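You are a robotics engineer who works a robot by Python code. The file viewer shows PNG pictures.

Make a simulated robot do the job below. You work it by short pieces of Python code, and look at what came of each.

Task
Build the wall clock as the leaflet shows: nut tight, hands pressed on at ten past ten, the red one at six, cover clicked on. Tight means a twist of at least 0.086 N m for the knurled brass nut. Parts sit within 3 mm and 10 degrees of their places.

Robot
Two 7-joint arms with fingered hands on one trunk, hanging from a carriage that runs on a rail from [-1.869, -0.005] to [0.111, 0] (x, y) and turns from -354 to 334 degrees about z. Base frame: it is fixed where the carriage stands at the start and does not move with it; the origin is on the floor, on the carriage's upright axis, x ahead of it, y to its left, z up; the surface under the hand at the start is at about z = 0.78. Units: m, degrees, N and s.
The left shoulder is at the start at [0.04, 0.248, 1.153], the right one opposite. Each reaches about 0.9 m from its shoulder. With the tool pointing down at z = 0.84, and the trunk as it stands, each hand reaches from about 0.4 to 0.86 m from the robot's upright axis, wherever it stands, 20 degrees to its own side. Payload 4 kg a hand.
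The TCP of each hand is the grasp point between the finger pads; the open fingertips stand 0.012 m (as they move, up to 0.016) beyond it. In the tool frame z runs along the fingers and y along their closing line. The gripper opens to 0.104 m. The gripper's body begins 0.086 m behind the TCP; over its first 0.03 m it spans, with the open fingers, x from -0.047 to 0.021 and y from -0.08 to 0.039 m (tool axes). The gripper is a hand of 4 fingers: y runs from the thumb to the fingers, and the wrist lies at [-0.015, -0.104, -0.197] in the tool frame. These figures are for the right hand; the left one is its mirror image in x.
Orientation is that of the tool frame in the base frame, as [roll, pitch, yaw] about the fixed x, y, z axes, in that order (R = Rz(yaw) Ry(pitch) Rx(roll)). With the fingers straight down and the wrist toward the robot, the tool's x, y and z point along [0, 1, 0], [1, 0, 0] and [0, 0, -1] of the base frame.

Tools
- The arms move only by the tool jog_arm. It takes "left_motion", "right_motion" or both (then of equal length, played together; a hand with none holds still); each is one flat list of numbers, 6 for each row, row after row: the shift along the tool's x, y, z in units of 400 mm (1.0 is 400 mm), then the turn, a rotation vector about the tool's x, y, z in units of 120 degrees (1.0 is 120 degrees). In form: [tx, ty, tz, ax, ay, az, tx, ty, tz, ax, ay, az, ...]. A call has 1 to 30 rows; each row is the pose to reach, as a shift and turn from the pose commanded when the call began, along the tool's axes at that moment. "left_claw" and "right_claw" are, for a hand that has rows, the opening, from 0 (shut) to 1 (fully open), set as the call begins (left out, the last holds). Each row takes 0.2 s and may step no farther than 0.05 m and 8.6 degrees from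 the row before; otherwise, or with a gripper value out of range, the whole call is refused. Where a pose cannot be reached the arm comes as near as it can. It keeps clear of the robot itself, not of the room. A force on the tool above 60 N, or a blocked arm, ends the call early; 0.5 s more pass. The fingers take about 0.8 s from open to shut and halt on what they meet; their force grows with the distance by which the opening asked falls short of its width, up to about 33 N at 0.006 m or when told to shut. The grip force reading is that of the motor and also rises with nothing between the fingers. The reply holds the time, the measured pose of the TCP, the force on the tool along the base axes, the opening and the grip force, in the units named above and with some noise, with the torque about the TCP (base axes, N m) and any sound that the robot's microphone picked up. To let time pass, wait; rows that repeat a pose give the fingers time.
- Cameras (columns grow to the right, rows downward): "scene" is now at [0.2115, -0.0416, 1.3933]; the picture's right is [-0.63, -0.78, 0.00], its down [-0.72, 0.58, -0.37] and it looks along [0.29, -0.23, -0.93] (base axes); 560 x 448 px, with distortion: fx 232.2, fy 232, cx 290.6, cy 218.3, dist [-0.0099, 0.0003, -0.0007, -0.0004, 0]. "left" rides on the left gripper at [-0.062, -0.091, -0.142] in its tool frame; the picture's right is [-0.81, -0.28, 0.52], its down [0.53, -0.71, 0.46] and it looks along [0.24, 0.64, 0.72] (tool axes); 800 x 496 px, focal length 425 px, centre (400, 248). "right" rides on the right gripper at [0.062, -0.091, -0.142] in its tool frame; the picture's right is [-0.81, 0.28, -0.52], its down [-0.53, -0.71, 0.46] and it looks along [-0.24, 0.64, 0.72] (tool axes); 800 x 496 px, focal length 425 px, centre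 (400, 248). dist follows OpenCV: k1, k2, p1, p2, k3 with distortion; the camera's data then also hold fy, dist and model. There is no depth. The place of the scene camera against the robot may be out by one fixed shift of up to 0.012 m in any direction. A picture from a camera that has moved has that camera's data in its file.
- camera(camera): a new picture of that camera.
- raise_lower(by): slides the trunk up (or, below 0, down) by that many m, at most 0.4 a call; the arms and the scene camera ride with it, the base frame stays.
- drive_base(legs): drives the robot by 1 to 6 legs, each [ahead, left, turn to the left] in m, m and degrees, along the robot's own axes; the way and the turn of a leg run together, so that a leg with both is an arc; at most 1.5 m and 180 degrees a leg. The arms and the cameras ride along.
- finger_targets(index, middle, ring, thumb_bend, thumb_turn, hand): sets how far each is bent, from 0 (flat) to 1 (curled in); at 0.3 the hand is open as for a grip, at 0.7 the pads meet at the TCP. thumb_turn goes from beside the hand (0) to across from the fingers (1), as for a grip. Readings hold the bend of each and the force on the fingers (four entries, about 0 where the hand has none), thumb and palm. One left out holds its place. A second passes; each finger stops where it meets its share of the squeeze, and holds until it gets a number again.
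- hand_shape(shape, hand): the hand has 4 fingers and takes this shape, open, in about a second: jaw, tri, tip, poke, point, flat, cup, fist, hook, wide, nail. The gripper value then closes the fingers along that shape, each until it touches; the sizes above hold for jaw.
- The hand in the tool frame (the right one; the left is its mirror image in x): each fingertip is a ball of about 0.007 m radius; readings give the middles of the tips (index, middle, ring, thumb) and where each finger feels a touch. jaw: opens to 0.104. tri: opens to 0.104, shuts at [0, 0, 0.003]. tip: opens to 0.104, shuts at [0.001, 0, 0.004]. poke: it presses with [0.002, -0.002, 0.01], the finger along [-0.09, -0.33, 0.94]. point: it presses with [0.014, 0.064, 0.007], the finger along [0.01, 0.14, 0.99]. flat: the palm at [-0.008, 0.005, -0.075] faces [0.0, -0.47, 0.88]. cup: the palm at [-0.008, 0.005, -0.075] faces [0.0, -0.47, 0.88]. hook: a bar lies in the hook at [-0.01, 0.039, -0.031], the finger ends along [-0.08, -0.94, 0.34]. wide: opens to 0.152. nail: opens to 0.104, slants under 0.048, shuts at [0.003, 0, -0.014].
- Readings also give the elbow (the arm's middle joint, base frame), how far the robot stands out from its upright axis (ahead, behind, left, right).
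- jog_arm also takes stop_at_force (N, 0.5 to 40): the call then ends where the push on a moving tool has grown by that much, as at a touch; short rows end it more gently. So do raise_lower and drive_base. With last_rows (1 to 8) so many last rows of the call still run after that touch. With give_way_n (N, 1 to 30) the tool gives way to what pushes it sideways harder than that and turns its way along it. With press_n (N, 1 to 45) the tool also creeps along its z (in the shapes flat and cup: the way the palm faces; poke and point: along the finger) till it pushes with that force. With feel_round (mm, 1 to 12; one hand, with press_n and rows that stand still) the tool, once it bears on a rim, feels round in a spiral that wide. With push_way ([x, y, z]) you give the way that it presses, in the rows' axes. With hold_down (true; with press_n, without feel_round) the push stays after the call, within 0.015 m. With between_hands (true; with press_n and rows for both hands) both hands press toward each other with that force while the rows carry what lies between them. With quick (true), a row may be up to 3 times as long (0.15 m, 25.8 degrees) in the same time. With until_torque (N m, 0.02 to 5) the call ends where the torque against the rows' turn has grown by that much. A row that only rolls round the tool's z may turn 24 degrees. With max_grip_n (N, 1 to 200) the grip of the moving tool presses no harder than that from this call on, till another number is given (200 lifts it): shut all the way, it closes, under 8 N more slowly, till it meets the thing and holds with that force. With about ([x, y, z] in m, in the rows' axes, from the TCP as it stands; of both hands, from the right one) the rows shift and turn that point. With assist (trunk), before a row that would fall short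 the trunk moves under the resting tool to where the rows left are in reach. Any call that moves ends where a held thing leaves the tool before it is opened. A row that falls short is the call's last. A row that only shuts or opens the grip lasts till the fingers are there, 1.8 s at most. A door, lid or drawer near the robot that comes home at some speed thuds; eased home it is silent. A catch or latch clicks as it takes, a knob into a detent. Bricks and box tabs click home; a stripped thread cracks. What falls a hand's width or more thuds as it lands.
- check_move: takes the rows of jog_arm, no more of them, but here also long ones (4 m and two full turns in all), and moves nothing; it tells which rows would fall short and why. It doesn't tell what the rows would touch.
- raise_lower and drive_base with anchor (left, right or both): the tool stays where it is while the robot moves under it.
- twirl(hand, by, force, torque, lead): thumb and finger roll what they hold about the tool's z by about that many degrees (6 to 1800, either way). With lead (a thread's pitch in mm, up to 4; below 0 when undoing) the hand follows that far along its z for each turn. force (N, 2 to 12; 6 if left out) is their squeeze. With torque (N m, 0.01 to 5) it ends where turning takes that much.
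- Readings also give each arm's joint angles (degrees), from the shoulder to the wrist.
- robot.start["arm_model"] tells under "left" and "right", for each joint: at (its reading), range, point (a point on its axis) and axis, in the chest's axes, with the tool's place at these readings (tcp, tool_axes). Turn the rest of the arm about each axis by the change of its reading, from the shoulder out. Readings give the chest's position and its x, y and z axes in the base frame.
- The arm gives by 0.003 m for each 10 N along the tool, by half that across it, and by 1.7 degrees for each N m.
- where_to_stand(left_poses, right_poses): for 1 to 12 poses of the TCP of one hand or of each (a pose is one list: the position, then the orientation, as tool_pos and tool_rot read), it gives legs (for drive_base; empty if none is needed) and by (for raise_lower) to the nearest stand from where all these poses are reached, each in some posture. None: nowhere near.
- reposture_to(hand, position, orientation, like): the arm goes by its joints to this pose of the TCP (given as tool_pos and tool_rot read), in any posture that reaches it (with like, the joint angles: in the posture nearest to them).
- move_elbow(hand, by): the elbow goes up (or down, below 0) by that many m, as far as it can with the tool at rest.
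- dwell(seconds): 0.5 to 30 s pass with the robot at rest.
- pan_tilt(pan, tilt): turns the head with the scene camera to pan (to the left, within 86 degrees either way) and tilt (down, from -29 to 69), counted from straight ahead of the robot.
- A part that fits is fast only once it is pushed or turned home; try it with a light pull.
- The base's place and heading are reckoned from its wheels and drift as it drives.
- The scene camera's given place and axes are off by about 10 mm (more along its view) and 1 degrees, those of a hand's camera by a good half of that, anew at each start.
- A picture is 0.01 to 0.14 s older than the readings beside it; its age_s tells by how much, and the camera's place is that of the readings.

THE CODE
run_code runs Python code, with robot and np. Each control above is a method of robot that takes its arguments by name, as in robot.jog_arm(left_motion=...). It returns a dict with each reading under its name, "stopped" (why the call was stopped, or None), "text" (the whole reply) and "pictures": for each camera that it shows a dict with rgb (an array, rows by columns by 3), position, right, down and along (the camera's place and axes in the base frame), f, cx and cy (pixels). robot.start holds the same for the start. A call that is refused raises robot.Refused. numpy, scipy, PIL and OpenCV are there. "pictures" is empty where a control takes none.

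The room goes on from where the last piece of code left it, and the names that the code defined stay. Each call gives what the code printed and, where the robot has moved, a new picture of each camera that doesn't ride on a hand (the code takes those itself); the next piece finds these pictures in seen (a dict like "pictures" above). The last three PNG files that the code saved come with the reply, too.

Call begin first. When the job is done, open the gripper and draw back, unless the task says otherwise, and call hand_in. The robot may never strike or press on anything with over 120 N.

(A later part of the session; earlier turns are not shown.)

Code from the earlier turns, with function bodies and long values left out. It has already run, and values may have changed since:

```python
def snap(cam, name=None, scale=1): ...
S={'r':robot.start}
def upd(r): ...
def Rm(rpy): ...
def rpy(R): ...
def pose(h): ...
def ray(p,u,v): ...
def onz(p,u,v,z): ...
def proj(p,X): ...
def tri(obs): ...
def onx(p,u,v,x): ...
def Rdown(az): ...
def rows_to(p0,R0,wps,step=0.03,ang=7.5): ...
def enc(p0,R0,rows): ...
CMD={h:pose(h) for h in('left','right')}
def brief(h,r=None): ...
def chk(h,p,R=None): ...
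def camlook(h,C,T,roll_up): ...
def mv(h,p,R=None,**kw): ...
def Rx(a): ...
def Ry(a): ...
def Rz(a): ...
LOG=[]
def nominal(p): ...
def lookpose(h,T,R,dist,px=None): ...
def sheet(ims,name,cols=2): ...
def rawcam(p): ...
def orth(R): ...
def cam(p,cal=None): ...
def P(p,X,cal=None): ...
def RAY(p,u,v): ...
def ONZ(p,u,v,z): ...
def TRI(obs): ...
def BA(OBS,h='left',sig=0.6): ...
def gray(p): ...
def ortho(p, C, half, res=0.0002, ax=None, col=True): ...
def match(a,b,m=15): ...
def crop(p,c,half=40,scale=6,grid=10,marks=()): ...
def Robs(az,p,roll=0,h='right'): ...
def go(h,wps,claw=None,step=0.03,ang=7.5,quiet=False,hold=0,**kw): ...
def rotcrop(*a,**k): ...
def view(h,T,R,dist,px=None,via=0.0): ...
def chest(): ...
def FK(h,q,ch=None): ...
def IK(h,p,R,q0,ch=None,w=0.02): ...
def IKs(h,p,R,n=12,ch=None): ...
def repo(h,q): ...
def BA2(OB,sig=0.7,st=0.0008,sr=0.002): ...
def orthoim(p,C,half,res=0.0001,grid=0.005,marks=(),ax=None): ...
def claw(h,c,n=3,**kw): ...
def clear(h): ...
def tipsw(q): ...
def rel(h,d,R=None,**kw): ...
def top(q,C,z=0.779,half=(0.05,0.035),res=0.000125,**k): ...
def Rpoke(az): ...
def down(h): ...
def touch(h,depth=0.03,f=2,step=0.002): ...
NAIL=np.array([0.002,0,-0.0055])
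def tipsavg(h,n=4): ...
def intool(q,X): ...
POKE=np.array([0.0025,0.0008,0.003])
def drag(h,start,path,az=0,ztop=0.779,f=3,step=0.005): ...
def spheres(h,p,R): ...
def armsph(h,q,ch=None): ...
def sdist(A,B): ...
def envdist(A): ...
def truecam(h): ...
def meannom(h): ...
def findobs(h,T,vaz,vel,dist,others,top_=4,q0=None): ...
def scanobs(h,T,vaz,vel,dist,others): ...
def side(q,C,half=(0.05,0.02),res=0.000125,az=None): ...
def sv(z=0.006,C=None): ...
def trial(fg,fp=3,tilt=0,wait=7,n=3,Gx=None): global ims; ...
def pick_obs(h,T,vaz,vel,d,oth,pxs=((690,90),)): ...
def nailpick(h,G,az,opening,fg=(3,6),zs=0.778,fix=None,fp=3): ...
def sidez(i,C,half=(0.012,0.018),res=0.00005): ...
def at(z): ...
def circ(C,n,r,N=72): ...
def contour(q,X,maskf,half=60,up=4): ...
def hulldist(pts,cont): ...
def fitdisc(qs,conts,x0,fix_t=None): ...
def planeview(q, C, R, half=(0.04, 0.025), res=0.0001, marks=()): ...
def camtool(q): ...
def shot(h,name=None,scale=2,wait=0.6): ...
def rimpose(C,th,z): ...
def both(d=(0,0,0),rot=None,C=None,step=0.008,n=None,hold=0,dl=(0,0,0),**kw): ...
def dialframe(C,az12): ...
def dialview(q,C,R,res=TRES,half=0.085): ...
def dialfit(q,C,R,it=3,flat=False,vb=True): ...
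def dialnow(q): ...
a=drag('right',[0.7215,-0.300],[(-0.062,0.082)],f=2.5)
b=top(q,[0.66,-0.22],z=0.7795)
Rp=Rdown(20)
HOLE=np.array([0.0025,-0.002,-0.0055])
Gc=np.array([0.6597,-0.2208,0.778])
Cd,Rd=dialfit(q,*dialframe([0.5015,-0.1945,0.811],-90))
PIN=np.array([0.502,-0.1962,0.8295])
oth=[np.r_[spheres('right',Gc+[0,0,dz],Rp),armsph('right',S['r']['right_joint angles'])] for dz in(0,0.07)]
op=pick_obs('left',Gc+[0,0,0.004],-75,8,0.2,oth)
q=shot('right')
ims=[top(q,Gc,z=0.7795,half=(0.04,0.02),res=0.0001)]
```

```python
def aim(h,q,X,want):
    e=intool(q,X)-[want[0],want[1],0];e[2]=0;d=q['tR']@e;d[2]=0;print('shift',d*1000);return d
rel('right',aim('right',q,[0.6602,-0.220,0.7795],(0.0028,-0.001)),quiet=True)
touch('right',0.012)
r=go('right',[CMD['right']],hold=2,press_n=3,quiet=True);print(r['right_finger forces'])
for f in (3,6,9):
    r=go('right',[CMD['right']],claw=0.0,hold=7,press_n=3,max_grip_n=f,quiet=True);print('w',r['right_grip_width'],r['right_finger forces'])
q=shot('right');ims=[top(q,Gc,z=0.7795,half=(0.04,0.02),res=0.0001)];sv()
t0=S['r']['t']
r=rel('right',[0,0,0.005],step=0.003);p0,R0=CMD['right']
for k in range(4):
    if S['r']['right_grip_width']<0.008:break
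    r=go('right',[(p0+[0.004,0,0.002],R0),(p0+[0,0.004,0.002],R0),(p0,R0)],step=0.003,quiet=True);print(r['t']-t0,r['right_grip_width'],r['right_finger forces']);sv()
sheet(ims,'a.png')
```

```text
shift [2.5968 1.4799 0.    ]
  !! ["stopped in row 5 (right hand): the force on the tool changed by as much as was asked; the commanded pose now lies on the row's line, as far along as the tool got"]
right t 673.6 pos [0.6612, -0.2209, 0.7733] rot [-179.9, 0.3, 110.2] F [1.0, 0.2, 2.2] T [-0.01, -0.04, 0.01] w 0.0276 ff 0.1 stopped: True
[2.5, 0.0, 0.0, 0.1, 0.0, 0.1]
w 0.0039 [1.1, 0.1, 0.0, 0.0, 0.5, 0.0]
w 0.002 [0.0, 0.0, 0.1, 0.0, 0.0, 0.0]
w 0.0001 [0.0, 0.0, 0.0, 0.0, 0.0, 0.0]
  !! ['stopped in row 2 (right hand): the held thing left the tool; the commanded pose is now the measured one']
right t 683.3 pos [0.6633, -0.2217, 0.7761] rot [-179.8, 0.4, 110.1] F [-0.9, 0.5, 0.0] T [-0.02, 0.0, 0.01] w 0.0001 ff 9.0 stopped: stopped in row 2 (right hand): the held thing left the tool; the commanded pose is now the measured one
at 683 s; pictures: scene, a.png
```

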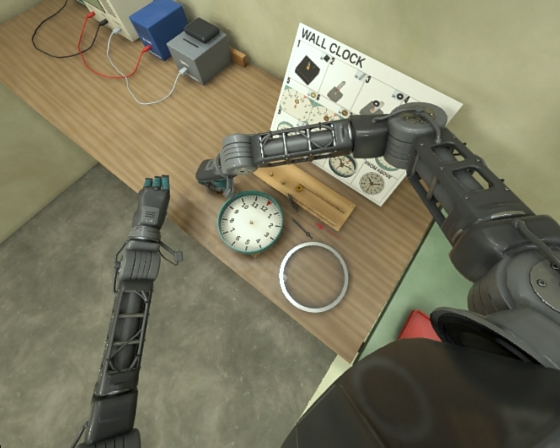

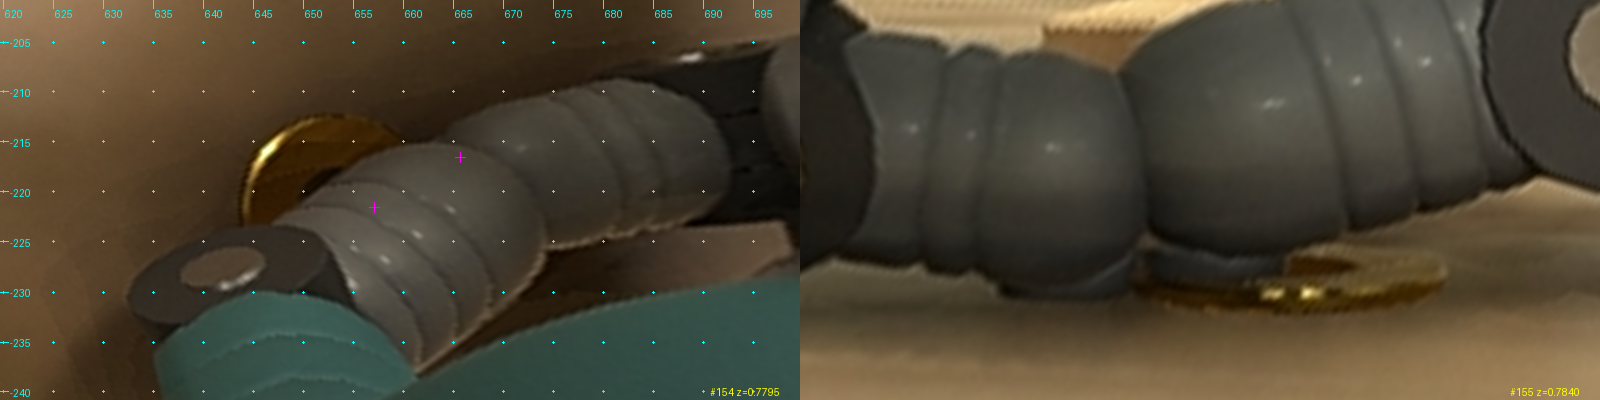

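```python
rel('right',[0,0,0.004],quiet=True);claw('right',0.25,max_grip_n=10)
Rp=Rdown(20)@Rx(-1.8);Gc=np.array([0.6535,-0.2218,0.778])
mv('right',Gc-Rp@NAIL+[0,0,0.005],Rp,step=0.004,quiet=True)
q=shot('right');ims=[top(q,Gc,z=0.7795,half=(0.04,0.02),res=0.0001)];sv();sheet(ims,'a.png');print(q['tp']+q['tR']@NAIL,rpy(q['tR']))
```

```text
[ 0.6528 -0.2232  0.7837] [178.0919  -0.188  110.2122]
at 688 s; pictures: scene, a.png
```

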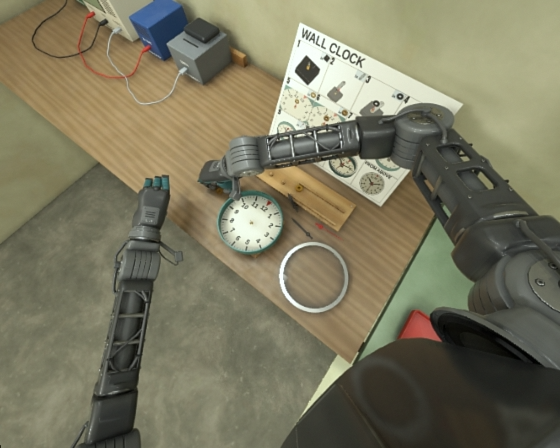

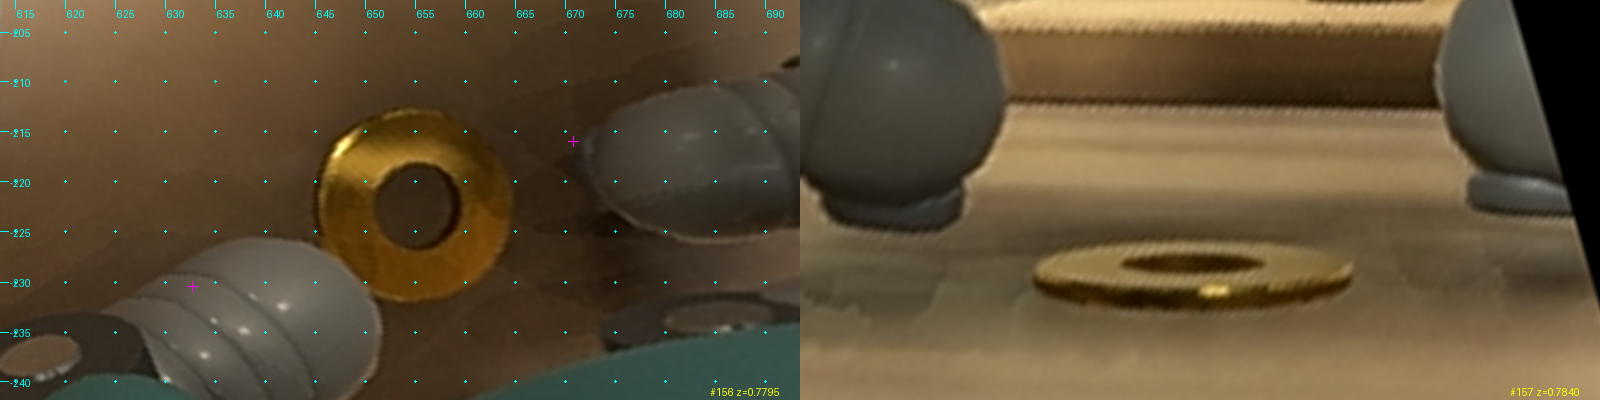

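```python
rel('right',aim('right',q,[0.6550,-0.2224,0.7795],(0.0028,-0.001)),quiet=True)
touch('right',0.012)
r=go('right',[CMD['right']],hold=3,press_n=3.5,quiet=True);print(r['right_finger forces'])
ims=[];sv()
def close_steps(h,fs=(3,6,9),fp=3.5,wmin=0.008):
    for f in fs:
        r=go(h,[CMD[h]],claw=0.0,hold=7,press_n=fp,max_grip_n=f,quiet=True);print('w',r[h+'_grip_width'],r[h+'_finger forces'])
        if r[h+'_grip_width']<wmin:return False
    return True
ok=close_steps('right')
q=shot('right');ims.append(top(q,Gc,z=0.7795,half=(0.04,0.02),res=0.0001));sv()
if ok:
    t0=S['r']['t']
    r=rel('right',[0,0,0.005],step=0.003);p0,R0=CMD['right']
    for k in range(5):
        if S['r']['right_grip_width']<0.008:break
        r=go('right',[(p0+[0.004,0,0.002],R0),(p0+[0,0.004,0.002],R0),(p0,R0)],step=0.003,quiet=True);print(r['t']-t0,r['right_grip_width'],r['right_finger forces']);sv()
sheet(ims,'a.png')
```

```text
shift [3.3239 0.3174 0.    ]
  !! ["stopped in row 4 (right hand): the force on the tool changed by as much as was asked; the commanded pose now lies on the row's line, as far along as the tool got"]
right t 689.6 pos [0.6566, -0.2231, 0.7742] rot [178.2, -0.2, 110.1] F [0.0, -0.3, 2.3] T [-0.04, 0.01, 0.03] w 0.0258 ff 0.1 stopped: True
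[0.0, 0.0, 0.0, 0.1, 4.4, 0.0]
w 0.0123 [6.5, 0.0, 0.1, 0.1, 5.3, 0.0]
w 0.0116 [9.4, 0.0, 0.0, 0.0, 9.8, 0.1]
w 0.0115 [10.2, 0.0, 0.0, 0.1, 11.3, 0.1]
right t 698.9 pos [0.6554, -0.2245, 0.7771] rot [178.2, -0.2, 110.1] F [-0.2, 0.8, -0.2] T [0.01, 0.01, 0.01] w 0.0114 ff 4.3 stopped: None
2.6000000000000227 0.0114 [4.9, 0.0, 0.1, 0.1, 4.8, 0.0]
4.899999999999977 0.0114 [5.0, 0.1, 0.1, 0.1, 5.0, 0.0]
7.0 0.0114 [4.9, 0.0, 0.0, 0.0, 4.9, 0.0]
9.200000000000045 0.0114 [5.0, 0.0, 0.1, 0.1, 4.9, 0.0]
11.399999999999977 0.0114 [4.9, 0.0, 0.0, 0.0, 4.9, 0.0]
at 710 s; pictures: scene, a.png
```

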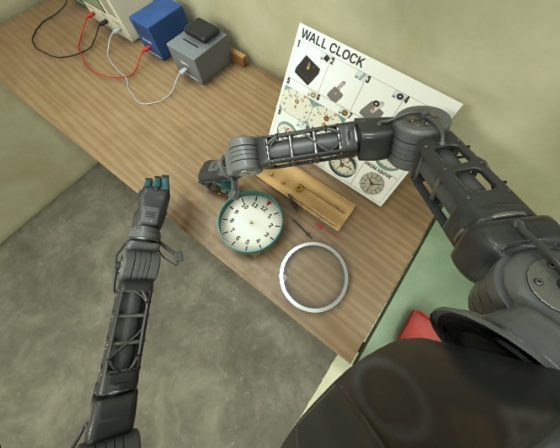

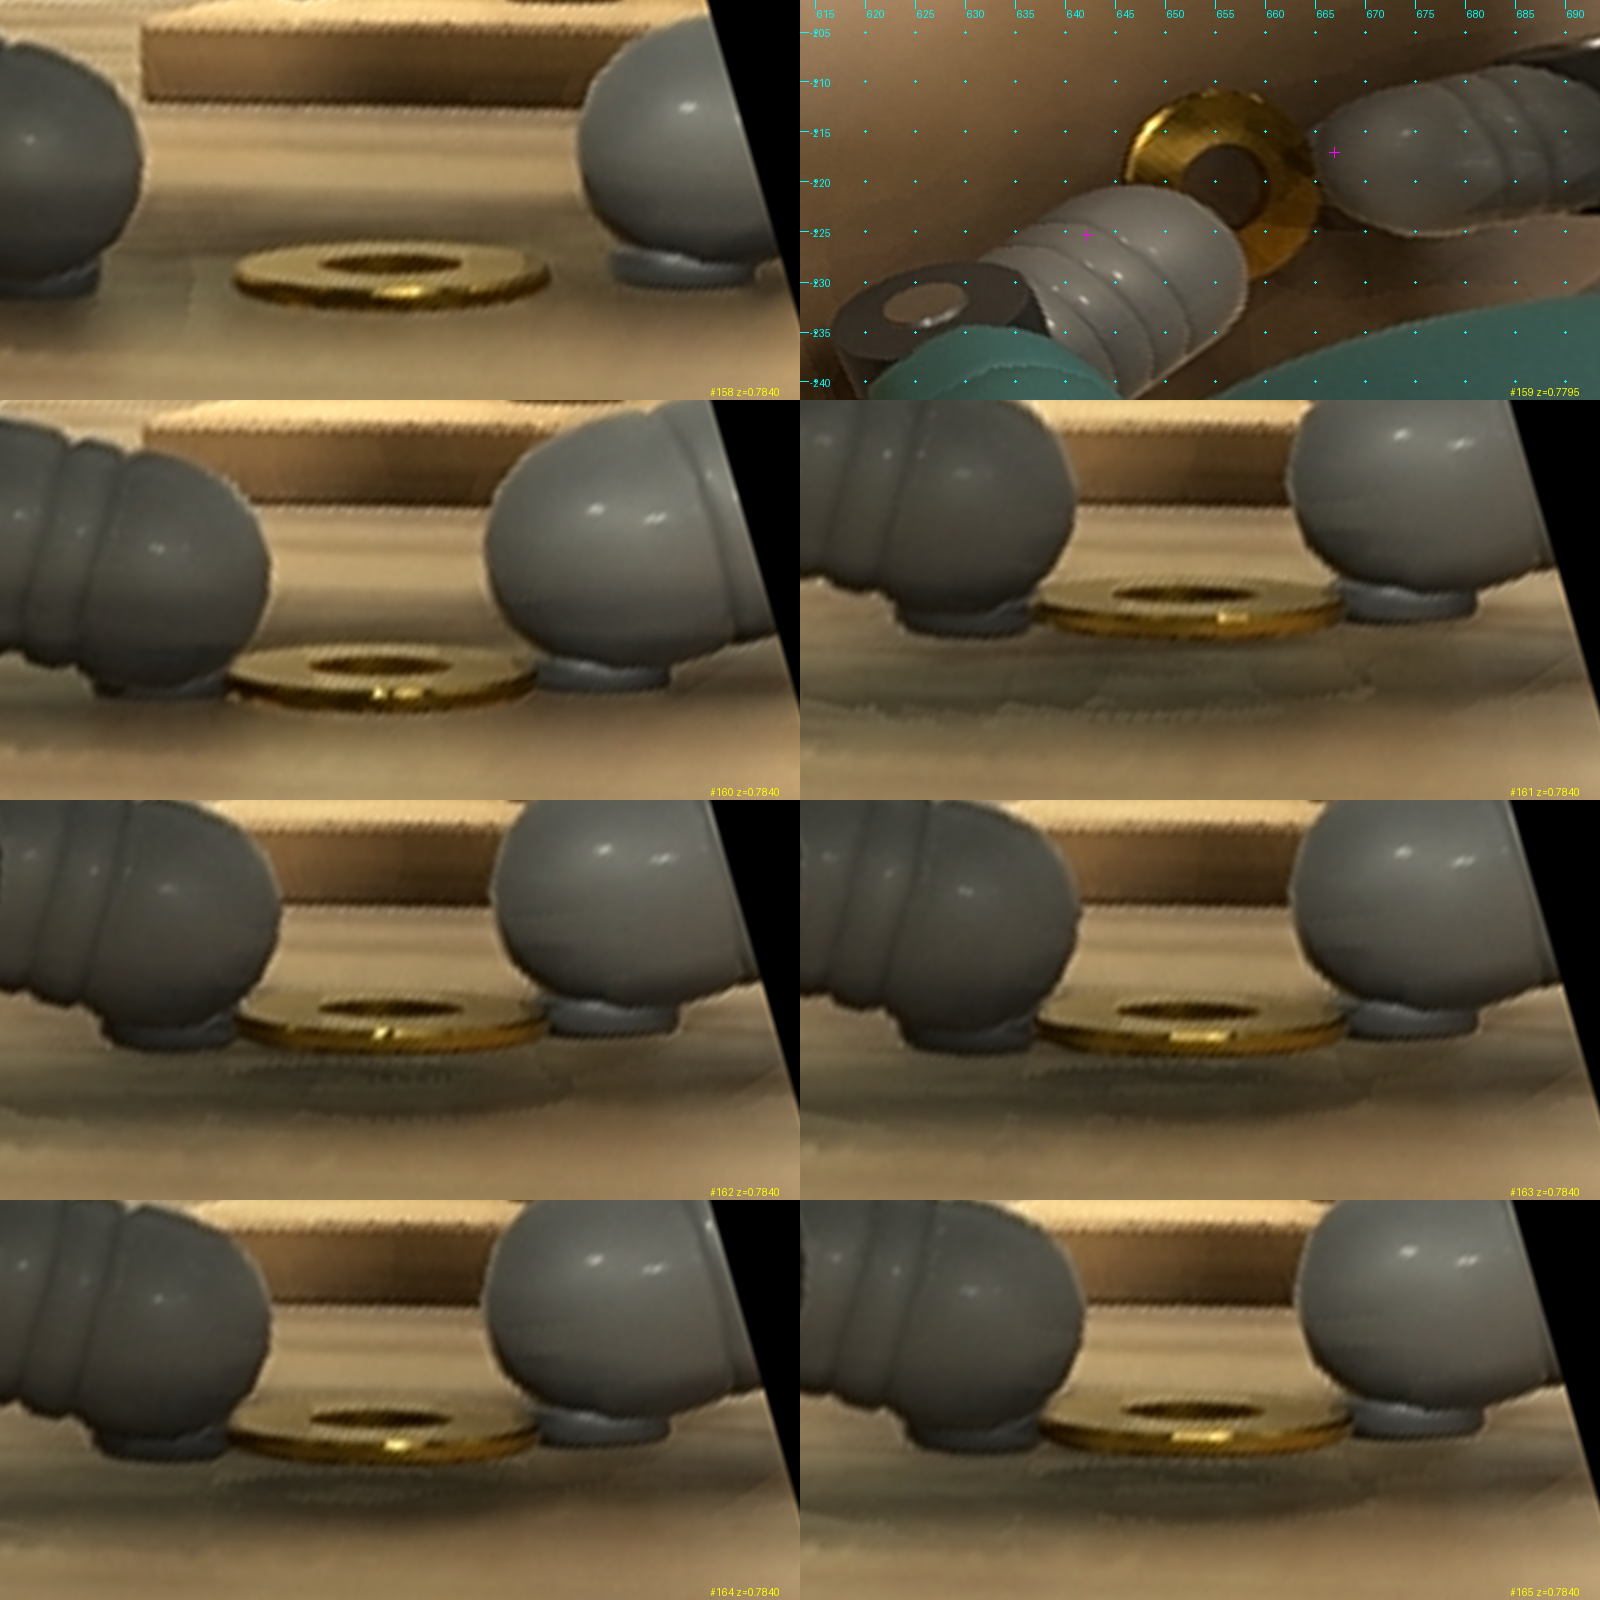

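```python
HOLE=intool(LOG[159],[0.6557,-0.2204,0.7795]);print(HOLE)
r=go('right',[CMD['right']],hold=12,press_n=3.5);print(r['right_finger forces'])
q=shot('right');ims=[planeview(q,q['tp']+q['tR']@HOLE,q['tR'],half=(0.04,0.02))];sv()
p0,R0=CMD['right']
if S['r']['right_grip_width']>0.009:
    hov=at(0.8375)
    r=go('right',[(p0+[0,0,0.008],None),(np.array([p0[0]-0.004,p0[1],0.842]),None),(at(0.8465)+[0.001,0.001,0],None),(hov+[0.001,0.001,0],None)],step=0.03)
    if not r['stopped']:
        e=hov-pose('right')[0];e[2]=0;print('err',e);off=CMD['right'][0]-hov+e;off[2]=0
        r=go('right',[(hov+off,None),(at(0.8235)+off,None)],step=0.006)
q=shot('right',wait=0);ims.append(crop(q,(395,325),(50,25),8));sheet(ims,'a.png')
```

```text
[ 0.0029 -0.0003 -0.0044]
right t 712.8 pos [0.6576, -0.2217, 0.7751] rot [178.1, -0.2, 110.2] F [0.3, -0.8, 3.6] T [0.0, -0.01, 0.0] w 0.0116 ff 8.9 stopped: None
[11.0, 0.0, 0.1, 0.0, 10.2, 0.0]
right t 716.4 pos [0.5025, -0.1979, 0.8308] rot [178.1, -0.2, 110.1] F [0.0, 0.2, 0.3] T [0.02, 0.01, -0.01] w 0.0111 ff 3.7 stopped: None
err [ 0.0009 -0.0009  0.    ]
right t 717.7 pos [0.5045, -0.2, 0.8163] rot [178.1, -0.2, 110.1] F [0.0, -0.1, 0.1] T [0.0, -0.04, -0.02] w 0.0111 ff 4.3 stopped: None
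at 718 s; pictures: scene, a.png
```

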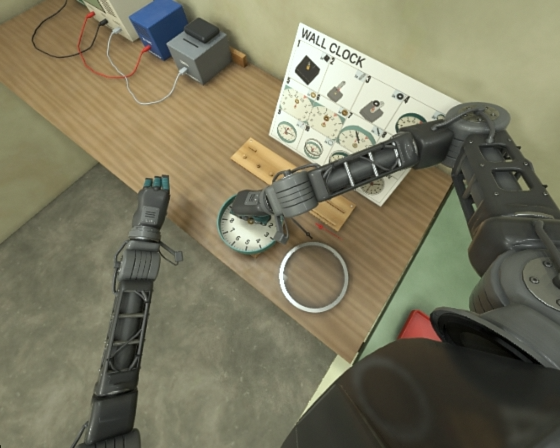

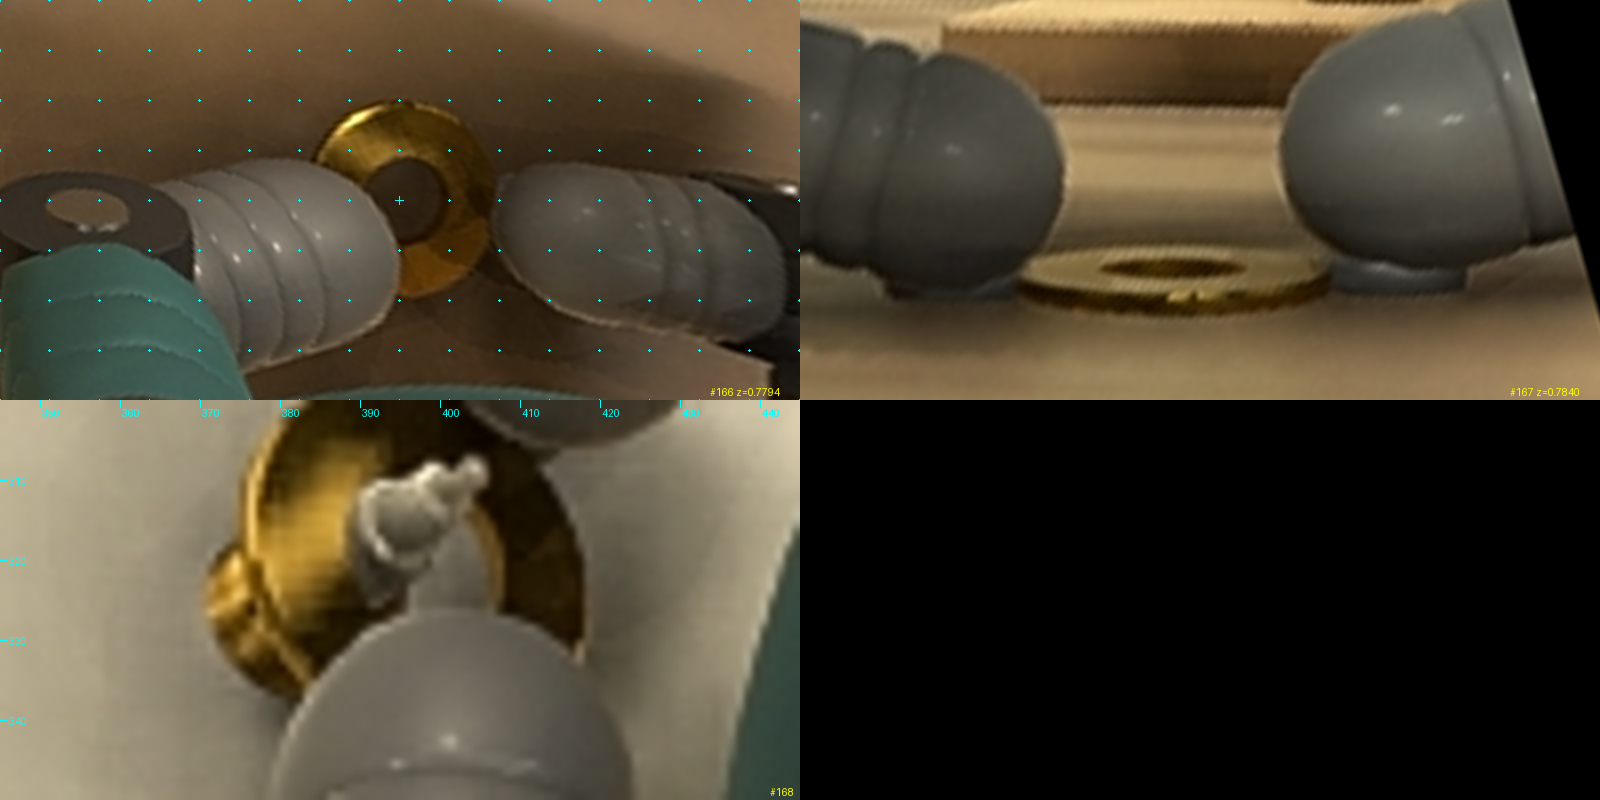

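```python
zt=(q['tp']+q['tR']@HOLE)[2];hole=ONZ(q,398.6,320.3,zt);arb=ONZ(q,395,314.6,0.822);print(hole,arb)
d=arb-hole;d[2]=0
r=rel('right',d*0.85,quiet=True)
q=shot('right',wait=0);a=crop(q,(395,325),(40,30),8)
r=rel('right',[0,0,-0.0095],step=0.002,stop_at_force=2.5)
q=shot('right',wait=0);b=crop(q,(395,325),(40,30),8)
sheet([a,b],'a.png')
```

```text
[ 0.5034 -0.198   0.8192] [ 0.5018 -0.1951  0.822 ]
  !! ["stopped in row 4 (right hand): the force on the tool changed by as much as was asked; the commanded pose now lies on the row's line, as far along as the tool got"]
right t 719.5 pos [0.5034, -0.1968, 0.8138] rot [178.2, -0.2, 110.1] F [-0.3, -0.2, 0.1] T [0.03, 0.0, 0.0] w 0.0112 ff 4.9 stopped: stopped in row 4 (right hand): the force on the tool changed by as much as was asked; the commanded pose now lies on the row's line, as far along as the tool got
at 719 s; pictures: scene, a.png
```

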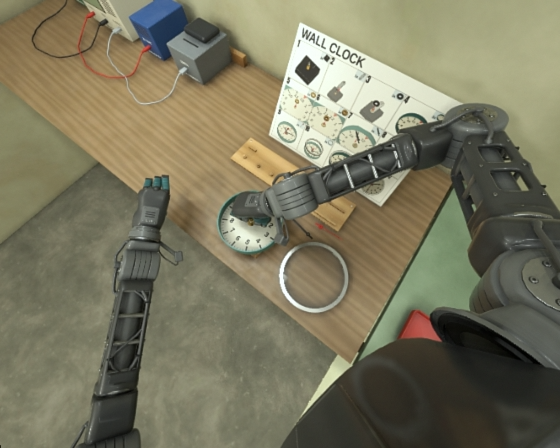

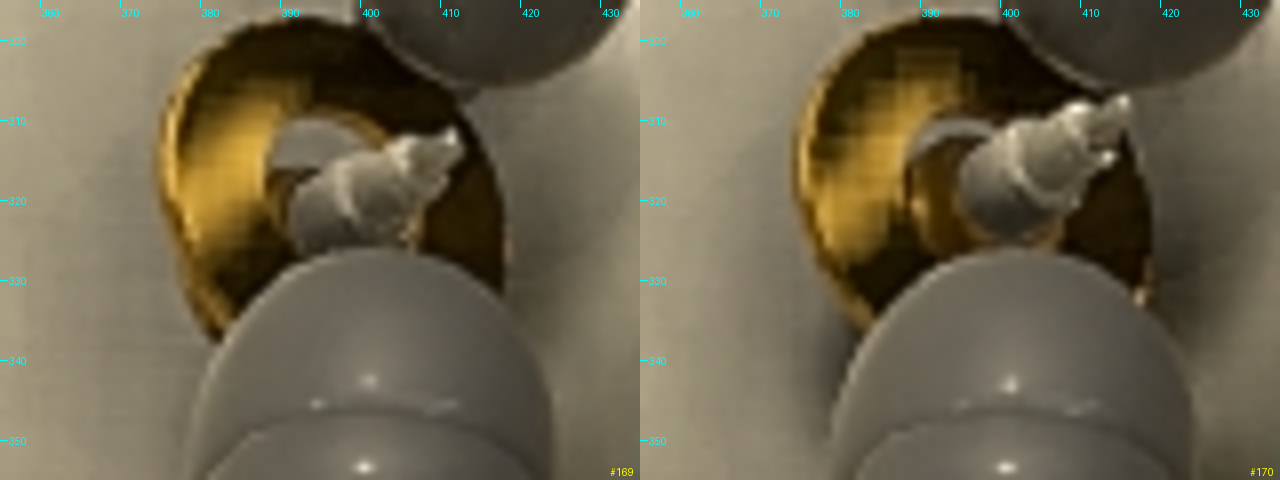

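```python
d=ONZ(q,400.3,320,0.817)-ONZ(q,397.7,318.8,0.817);print(d)
r=rel('right',d*0.9,quiet=True)
r=rel('right',[0,0,-0.007],step=0.0015,stop_at_force=3)
q=shot('right',wait=0);a=crop(q,(395,325),(40,30),8)
claw('right',0.27,max_grip_n=10)
rel('right',[0,0,0.035],step=0.007,quiet=True)
mv('right',[0.52,-0.25,0.86],Rdown(10),step=0.02,quiet=True)
q=shot('right');Cd,Rd=dialfit(q,*dialframe([0.5015,-0.1945,0.811],-90));b=crop(q,Cd,(40,30),8)
sheet([a,b],'a.png')
```

```text
[ 0.0005 -0.0011  0.    ]
right t 721.4 pos [0.5047, -0.1979, 0.8072] rot [178.2, -0.2, 110.1] F [-0.3, 0.2, 0.0] T [0.01, -0.02, 0.04] w 0.0118 ff 4.0 stopped: None
dial [ 0.5003 -0.196   0.811 ] 12 at az -90.2 normal [-0.19  0.36] n 12 rms 0.10
at 726 s; pictures: scene, a.png
```

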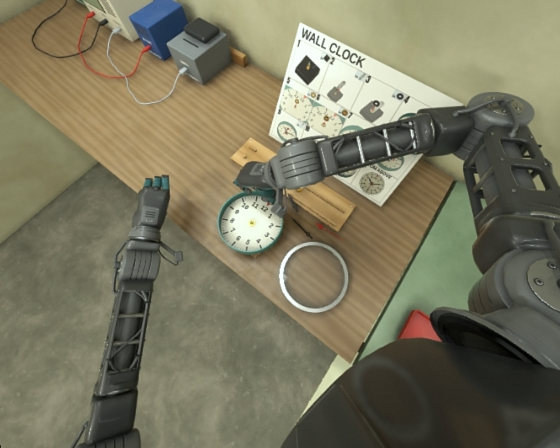

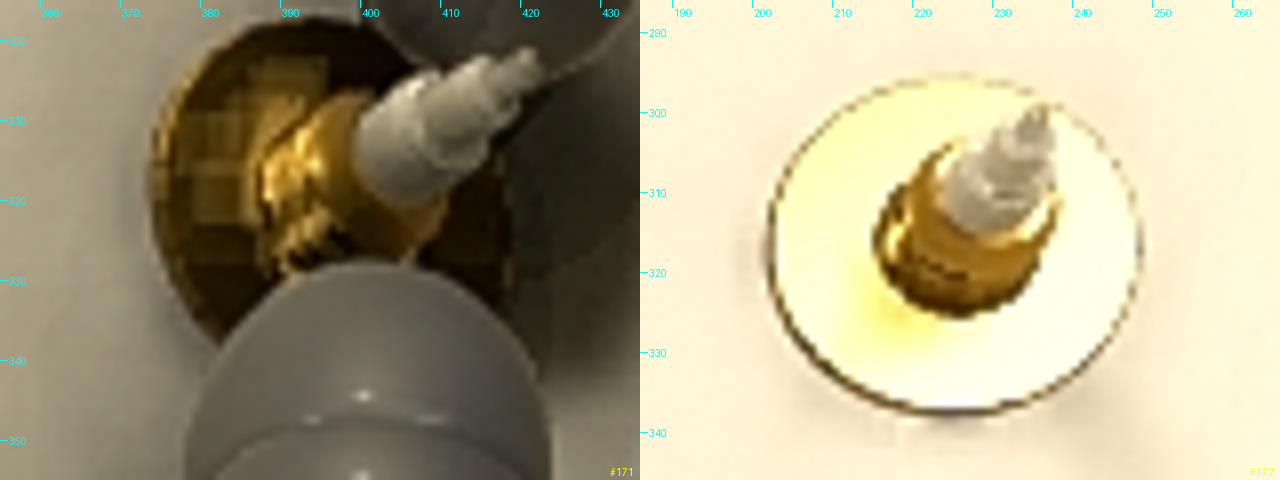

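```python
import inspect
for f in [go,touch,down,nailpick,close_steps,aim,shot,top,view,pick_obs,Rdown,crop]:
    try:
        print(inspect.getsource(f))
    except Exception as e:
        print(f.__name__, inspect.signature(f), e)
print(NAIL,POKE)
q=shot('right','a.png'); q2=shot('scene','b.png',scale=2)
print(brief(S['r']) if 0 else S['r']['text'])
```

```text
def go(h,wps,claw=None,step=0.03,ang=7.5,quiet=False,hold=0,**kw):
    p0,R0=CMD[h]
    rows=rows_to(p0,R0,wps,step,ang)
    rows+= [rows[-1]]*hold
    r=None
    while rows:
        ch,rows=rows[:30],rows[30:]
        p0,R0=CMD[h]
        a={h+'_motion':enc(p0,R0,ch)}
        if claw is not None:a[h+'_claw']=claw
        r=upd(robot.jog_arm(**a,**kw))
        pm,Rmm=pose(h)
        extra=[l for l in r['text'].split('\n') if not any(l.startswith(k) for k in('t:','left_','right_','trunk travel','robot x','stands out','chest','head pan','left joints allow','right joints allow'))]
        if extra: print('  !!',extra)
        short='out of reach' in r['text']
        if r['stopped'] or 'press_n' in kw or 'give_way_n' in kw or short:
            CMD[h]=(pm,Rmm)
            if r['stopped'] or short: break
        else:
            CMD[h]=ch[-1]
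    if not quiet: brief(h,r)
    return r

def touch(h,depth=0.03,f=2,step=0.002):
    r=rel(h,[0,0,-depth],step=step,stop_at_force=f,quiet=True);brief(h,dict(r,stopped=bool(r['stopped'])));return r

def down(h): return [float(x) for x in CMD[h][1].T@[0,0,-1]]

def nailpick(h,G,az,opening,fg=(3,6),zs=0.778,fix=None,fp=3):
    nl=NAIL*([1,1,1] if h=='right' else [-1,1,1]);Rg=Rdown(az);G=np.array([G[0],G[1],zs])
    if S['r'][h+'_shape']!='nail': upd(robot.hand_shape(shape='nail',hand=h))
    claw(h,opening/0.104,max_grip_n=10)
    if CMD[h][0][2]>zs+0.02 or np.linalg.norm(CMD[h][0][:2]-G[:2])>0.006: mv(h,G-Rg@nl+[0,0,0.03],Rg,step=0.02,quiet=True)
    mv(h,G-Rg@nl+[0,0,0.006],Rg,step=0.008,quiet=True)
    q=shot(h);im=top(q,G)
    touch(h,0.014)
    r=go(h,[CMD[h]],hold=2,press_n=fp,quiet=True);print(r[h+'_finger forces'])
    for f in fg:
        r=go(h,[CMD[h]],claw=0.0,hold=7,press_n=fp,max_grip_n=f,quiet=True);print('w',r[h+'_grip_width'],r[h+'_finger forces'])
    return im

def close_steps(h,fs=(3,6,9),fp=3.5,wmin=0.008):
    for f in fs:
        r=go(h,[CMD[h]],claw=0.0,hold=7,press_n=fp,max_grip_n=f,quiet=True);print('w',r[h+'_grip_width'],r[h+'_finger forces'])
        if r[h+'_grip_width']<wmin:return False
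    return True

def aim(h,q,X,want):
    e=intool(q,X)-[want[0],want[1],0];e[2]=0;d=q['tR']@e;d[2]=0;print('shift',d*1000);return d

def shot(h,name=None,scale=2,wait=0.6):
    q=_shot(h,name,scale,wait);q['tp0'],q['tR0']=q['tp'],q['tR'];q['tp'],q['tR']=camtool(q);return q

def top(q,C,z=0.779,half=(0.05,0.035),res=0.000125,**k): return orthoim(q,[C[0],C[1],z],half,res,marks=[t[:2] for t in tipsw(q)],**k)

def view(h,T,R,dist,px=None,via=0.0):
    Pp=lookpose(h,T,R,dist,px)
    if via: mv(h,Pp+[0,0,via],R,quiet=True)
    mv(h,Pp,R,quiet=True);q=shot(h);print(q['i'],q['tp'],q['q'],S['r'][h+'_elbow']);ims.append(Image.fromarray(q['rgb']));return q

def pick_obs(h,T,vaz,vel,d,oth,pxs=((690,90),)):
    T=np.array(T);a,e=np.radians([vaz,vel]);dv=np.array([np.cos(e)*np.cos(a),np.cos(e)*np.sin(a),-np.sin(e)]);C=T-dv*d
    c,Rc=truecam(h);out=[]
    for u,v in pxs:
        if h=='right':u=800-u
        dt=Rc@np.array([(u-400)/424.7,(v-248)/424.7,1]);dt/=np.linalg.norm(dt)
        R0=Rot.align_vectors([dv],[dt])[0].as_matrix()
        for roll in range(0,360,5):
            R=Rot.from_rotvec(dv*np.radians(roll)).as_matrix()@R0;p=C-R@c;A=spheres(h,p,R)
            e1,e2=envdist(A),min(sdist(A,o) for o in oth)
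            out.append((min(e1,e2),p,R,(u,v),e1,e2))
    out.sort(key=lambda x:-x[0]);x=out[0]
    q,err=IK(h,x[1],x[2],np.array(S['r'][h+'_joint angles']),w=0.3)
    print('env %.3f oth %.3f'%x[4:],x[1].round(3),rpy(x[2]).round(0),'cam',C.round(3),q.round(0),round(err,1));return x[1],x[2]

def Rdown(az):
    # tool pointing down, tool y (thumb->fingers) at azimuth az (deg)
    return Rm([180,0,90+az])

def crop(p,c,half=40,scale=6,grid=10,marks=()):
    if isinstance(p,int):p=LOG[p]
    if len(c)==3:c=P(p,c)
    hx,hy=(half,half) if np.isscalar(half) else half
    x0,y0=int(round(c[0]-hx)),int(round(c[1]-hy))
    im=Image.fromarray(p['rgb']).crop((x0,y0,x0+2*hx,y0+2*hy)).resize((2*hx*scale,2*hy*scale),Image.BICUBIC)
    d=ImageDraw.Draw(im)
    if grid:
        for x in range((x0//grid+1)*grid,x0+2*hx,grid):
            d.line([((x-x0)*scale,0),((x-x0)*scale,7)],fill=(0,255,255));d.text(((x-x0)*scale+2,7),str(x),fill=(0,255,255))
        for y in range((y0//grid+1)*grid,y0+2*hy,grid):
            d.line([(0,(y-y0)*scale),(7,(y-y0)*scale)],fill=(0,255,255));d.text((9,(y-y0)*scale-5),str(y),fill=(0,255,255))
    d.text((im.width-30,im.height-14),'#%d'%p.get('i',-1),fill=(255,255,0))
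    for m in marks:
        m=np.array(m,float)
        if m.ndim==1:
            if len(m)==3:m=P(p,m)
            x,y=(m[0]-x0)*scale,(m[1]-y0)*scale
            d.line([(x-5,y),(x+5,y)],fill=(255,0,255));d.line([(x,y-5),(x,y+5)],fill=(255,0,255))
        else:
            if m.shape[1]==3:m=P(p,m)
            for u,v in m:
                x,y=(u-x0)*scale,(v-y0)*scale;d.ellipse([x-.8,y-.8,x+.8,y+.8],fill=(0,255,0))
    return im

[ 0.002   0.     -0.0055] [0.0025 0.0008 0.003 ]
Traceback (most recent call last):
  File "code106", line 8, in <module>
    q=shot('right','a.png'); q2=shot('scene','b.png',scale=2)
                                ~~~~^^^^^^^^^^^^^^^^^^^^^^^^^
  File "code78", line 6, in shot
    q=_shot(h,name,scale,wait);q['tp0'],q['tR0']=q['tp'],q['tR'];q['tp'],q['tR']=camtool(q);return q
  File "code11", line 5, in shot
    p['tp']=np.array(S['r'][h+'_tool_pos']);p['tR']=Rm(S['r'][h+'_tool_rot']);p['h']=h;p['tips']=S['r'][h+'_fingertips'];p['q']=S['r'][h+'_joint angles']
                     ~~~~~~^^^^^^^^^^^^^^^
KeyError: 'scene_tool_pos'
at 727 s; pictures: scene, a.png
```

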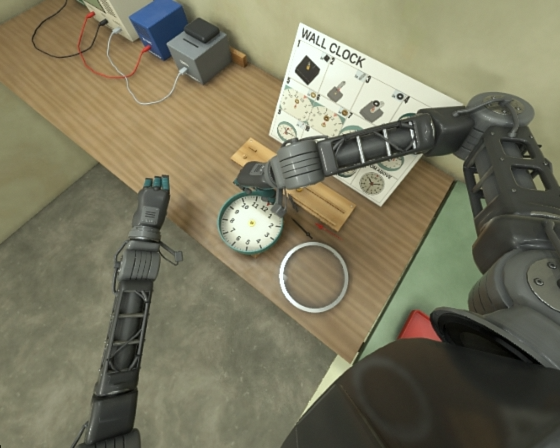

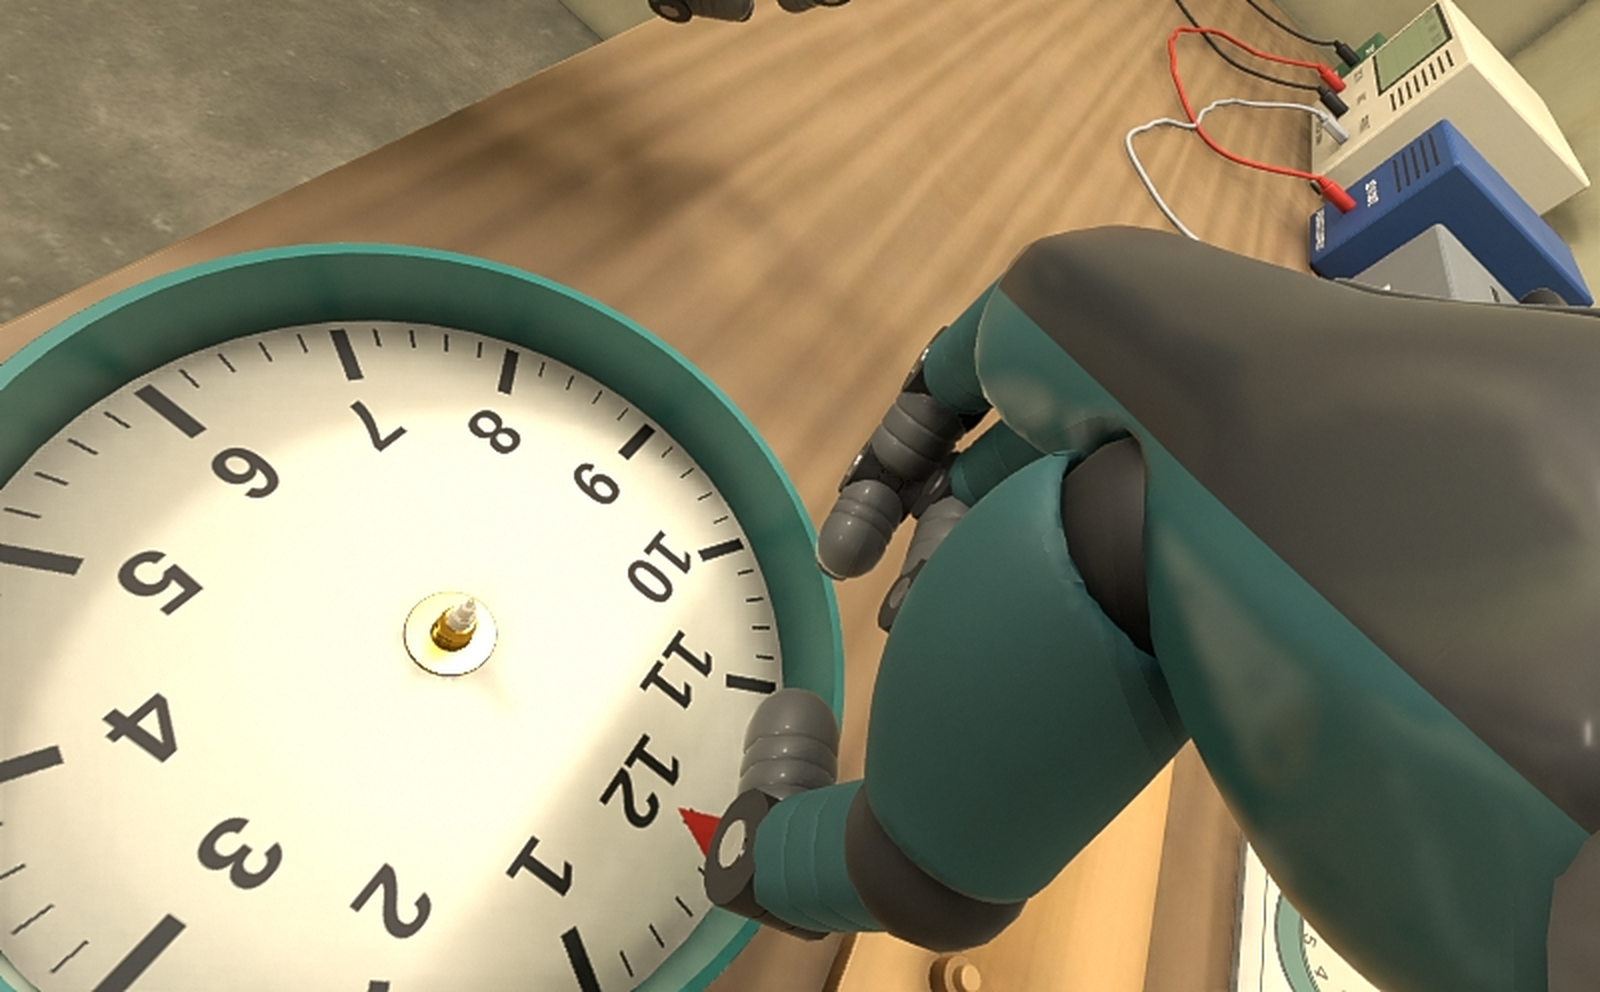

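```python
mv('right',[0.50,-0.36,0.86],Rdown(10))
clear('right')
qa=shot('right','a.png')
top(qa,[0.46,-0.35],z=0.790,half=(0.07,0.05),res=0.000125).save('b.png')
```

```text
right t 728.4 pos [0.5023, -0.3595, 0.8615] rot [179.8, 0.1, 100.1] F [-0.6, 0.9, 0.5] T [-0.02, -0.03, 0.03] w 0.0279 ff 0.1 stopped: None
right q [65.2, 77.1, -77.1, 126.6, 58.9, -51.6, 33.9] elbow [ 0.1   -0.574  1.1  ] leaflet dist 0.153 min z 1.059
at 729 s; pictures: scene, a.png, b.png
```

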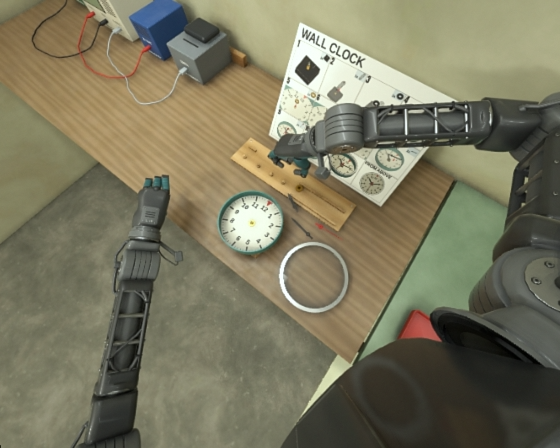

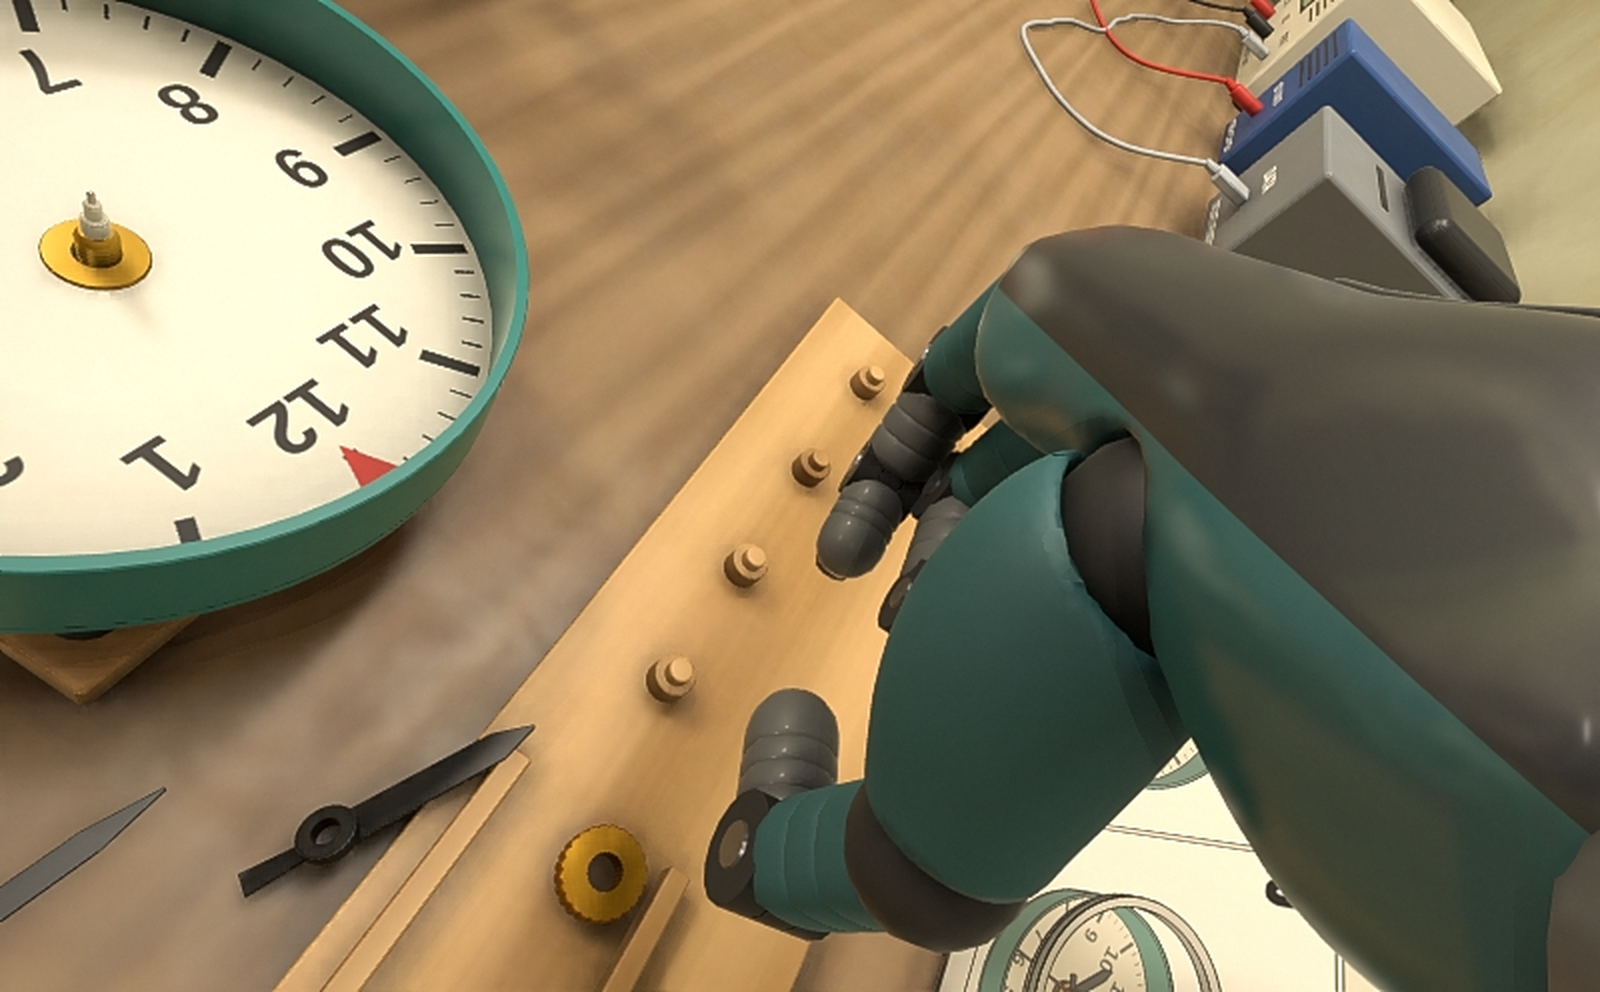

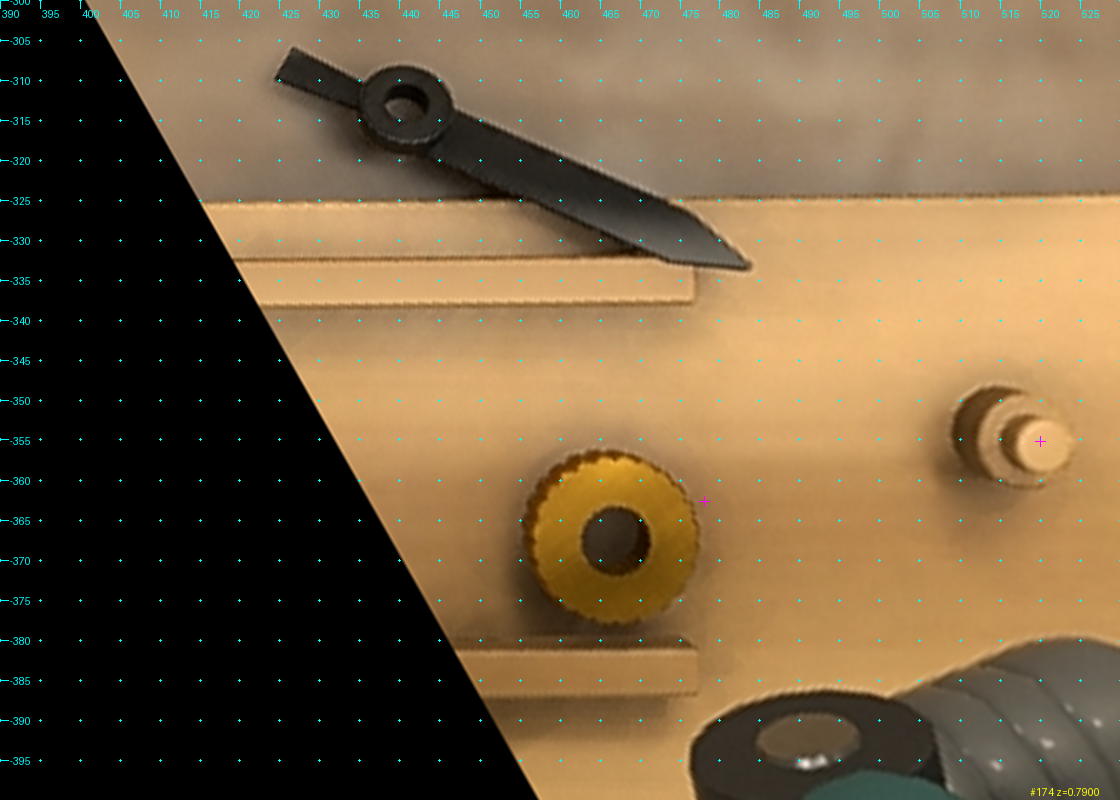

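```python
print(S['r']['right_fingertips'], S['r']['right_tool_pos'])
Rg=Rdown(-8)@Rx(-1.8)
claw('right',0.034/0.104)
Gn=np.array([0.467,-0.3675,0.786])
mv('right',Gn+[0,0,0.035]-Rg@NAIL,Rg,step=0.02)
clear('right')
qb=shot('right','a.png')
ims=[]
for z in (0.788,0.791,0.794):
    for q in (qa,qb): ims.append(top(q,[0.467,-0.3675],z=z,half=(0.03,0.02),res=0.0001))
sheet(ims,'b.png',2)
print([intool(qb,t).round(4) for t in tipsw(qb)], S['r']['right_fingertips'])
```

```text
[[0.0023, 0.0205, -0.0141], [-0.0076, -0.0038, -0.0467], [-0.0246, -0.0068, -0.0569], [0.0022, -0.0222, -0.0148]] [0.5008, -0.3601, 0.8613]
right t 731.1 pos [0.4679, -0.3685, 0.8152] rot [178.1, 0.0, 82.1] F [0.4, 0.7, -0.3] T [0.02, -0.05, -0.04] w 0.0336 ff 0.0 stopped: None
right q [57.0, 79.5, -79.8, 133.2, 35.0, -56.0, 64.1] elbow [ 0.082 -0.574  1.093] leaflet dist 0.158 min z 1.010
[array([ 0.002 ,  0.0233, -0.0136]), array([ 0.0021, -0.0255, -0.0146])] [[0.002, 0.0233, -0.0136], [-0.0076, -0.0038, -0.0467], [-0.0246, -0.0068, -0.0569], [0.0021, -0.0255, -0.0146]]
at 732 s; pictures: scene, a.png, b.png
```

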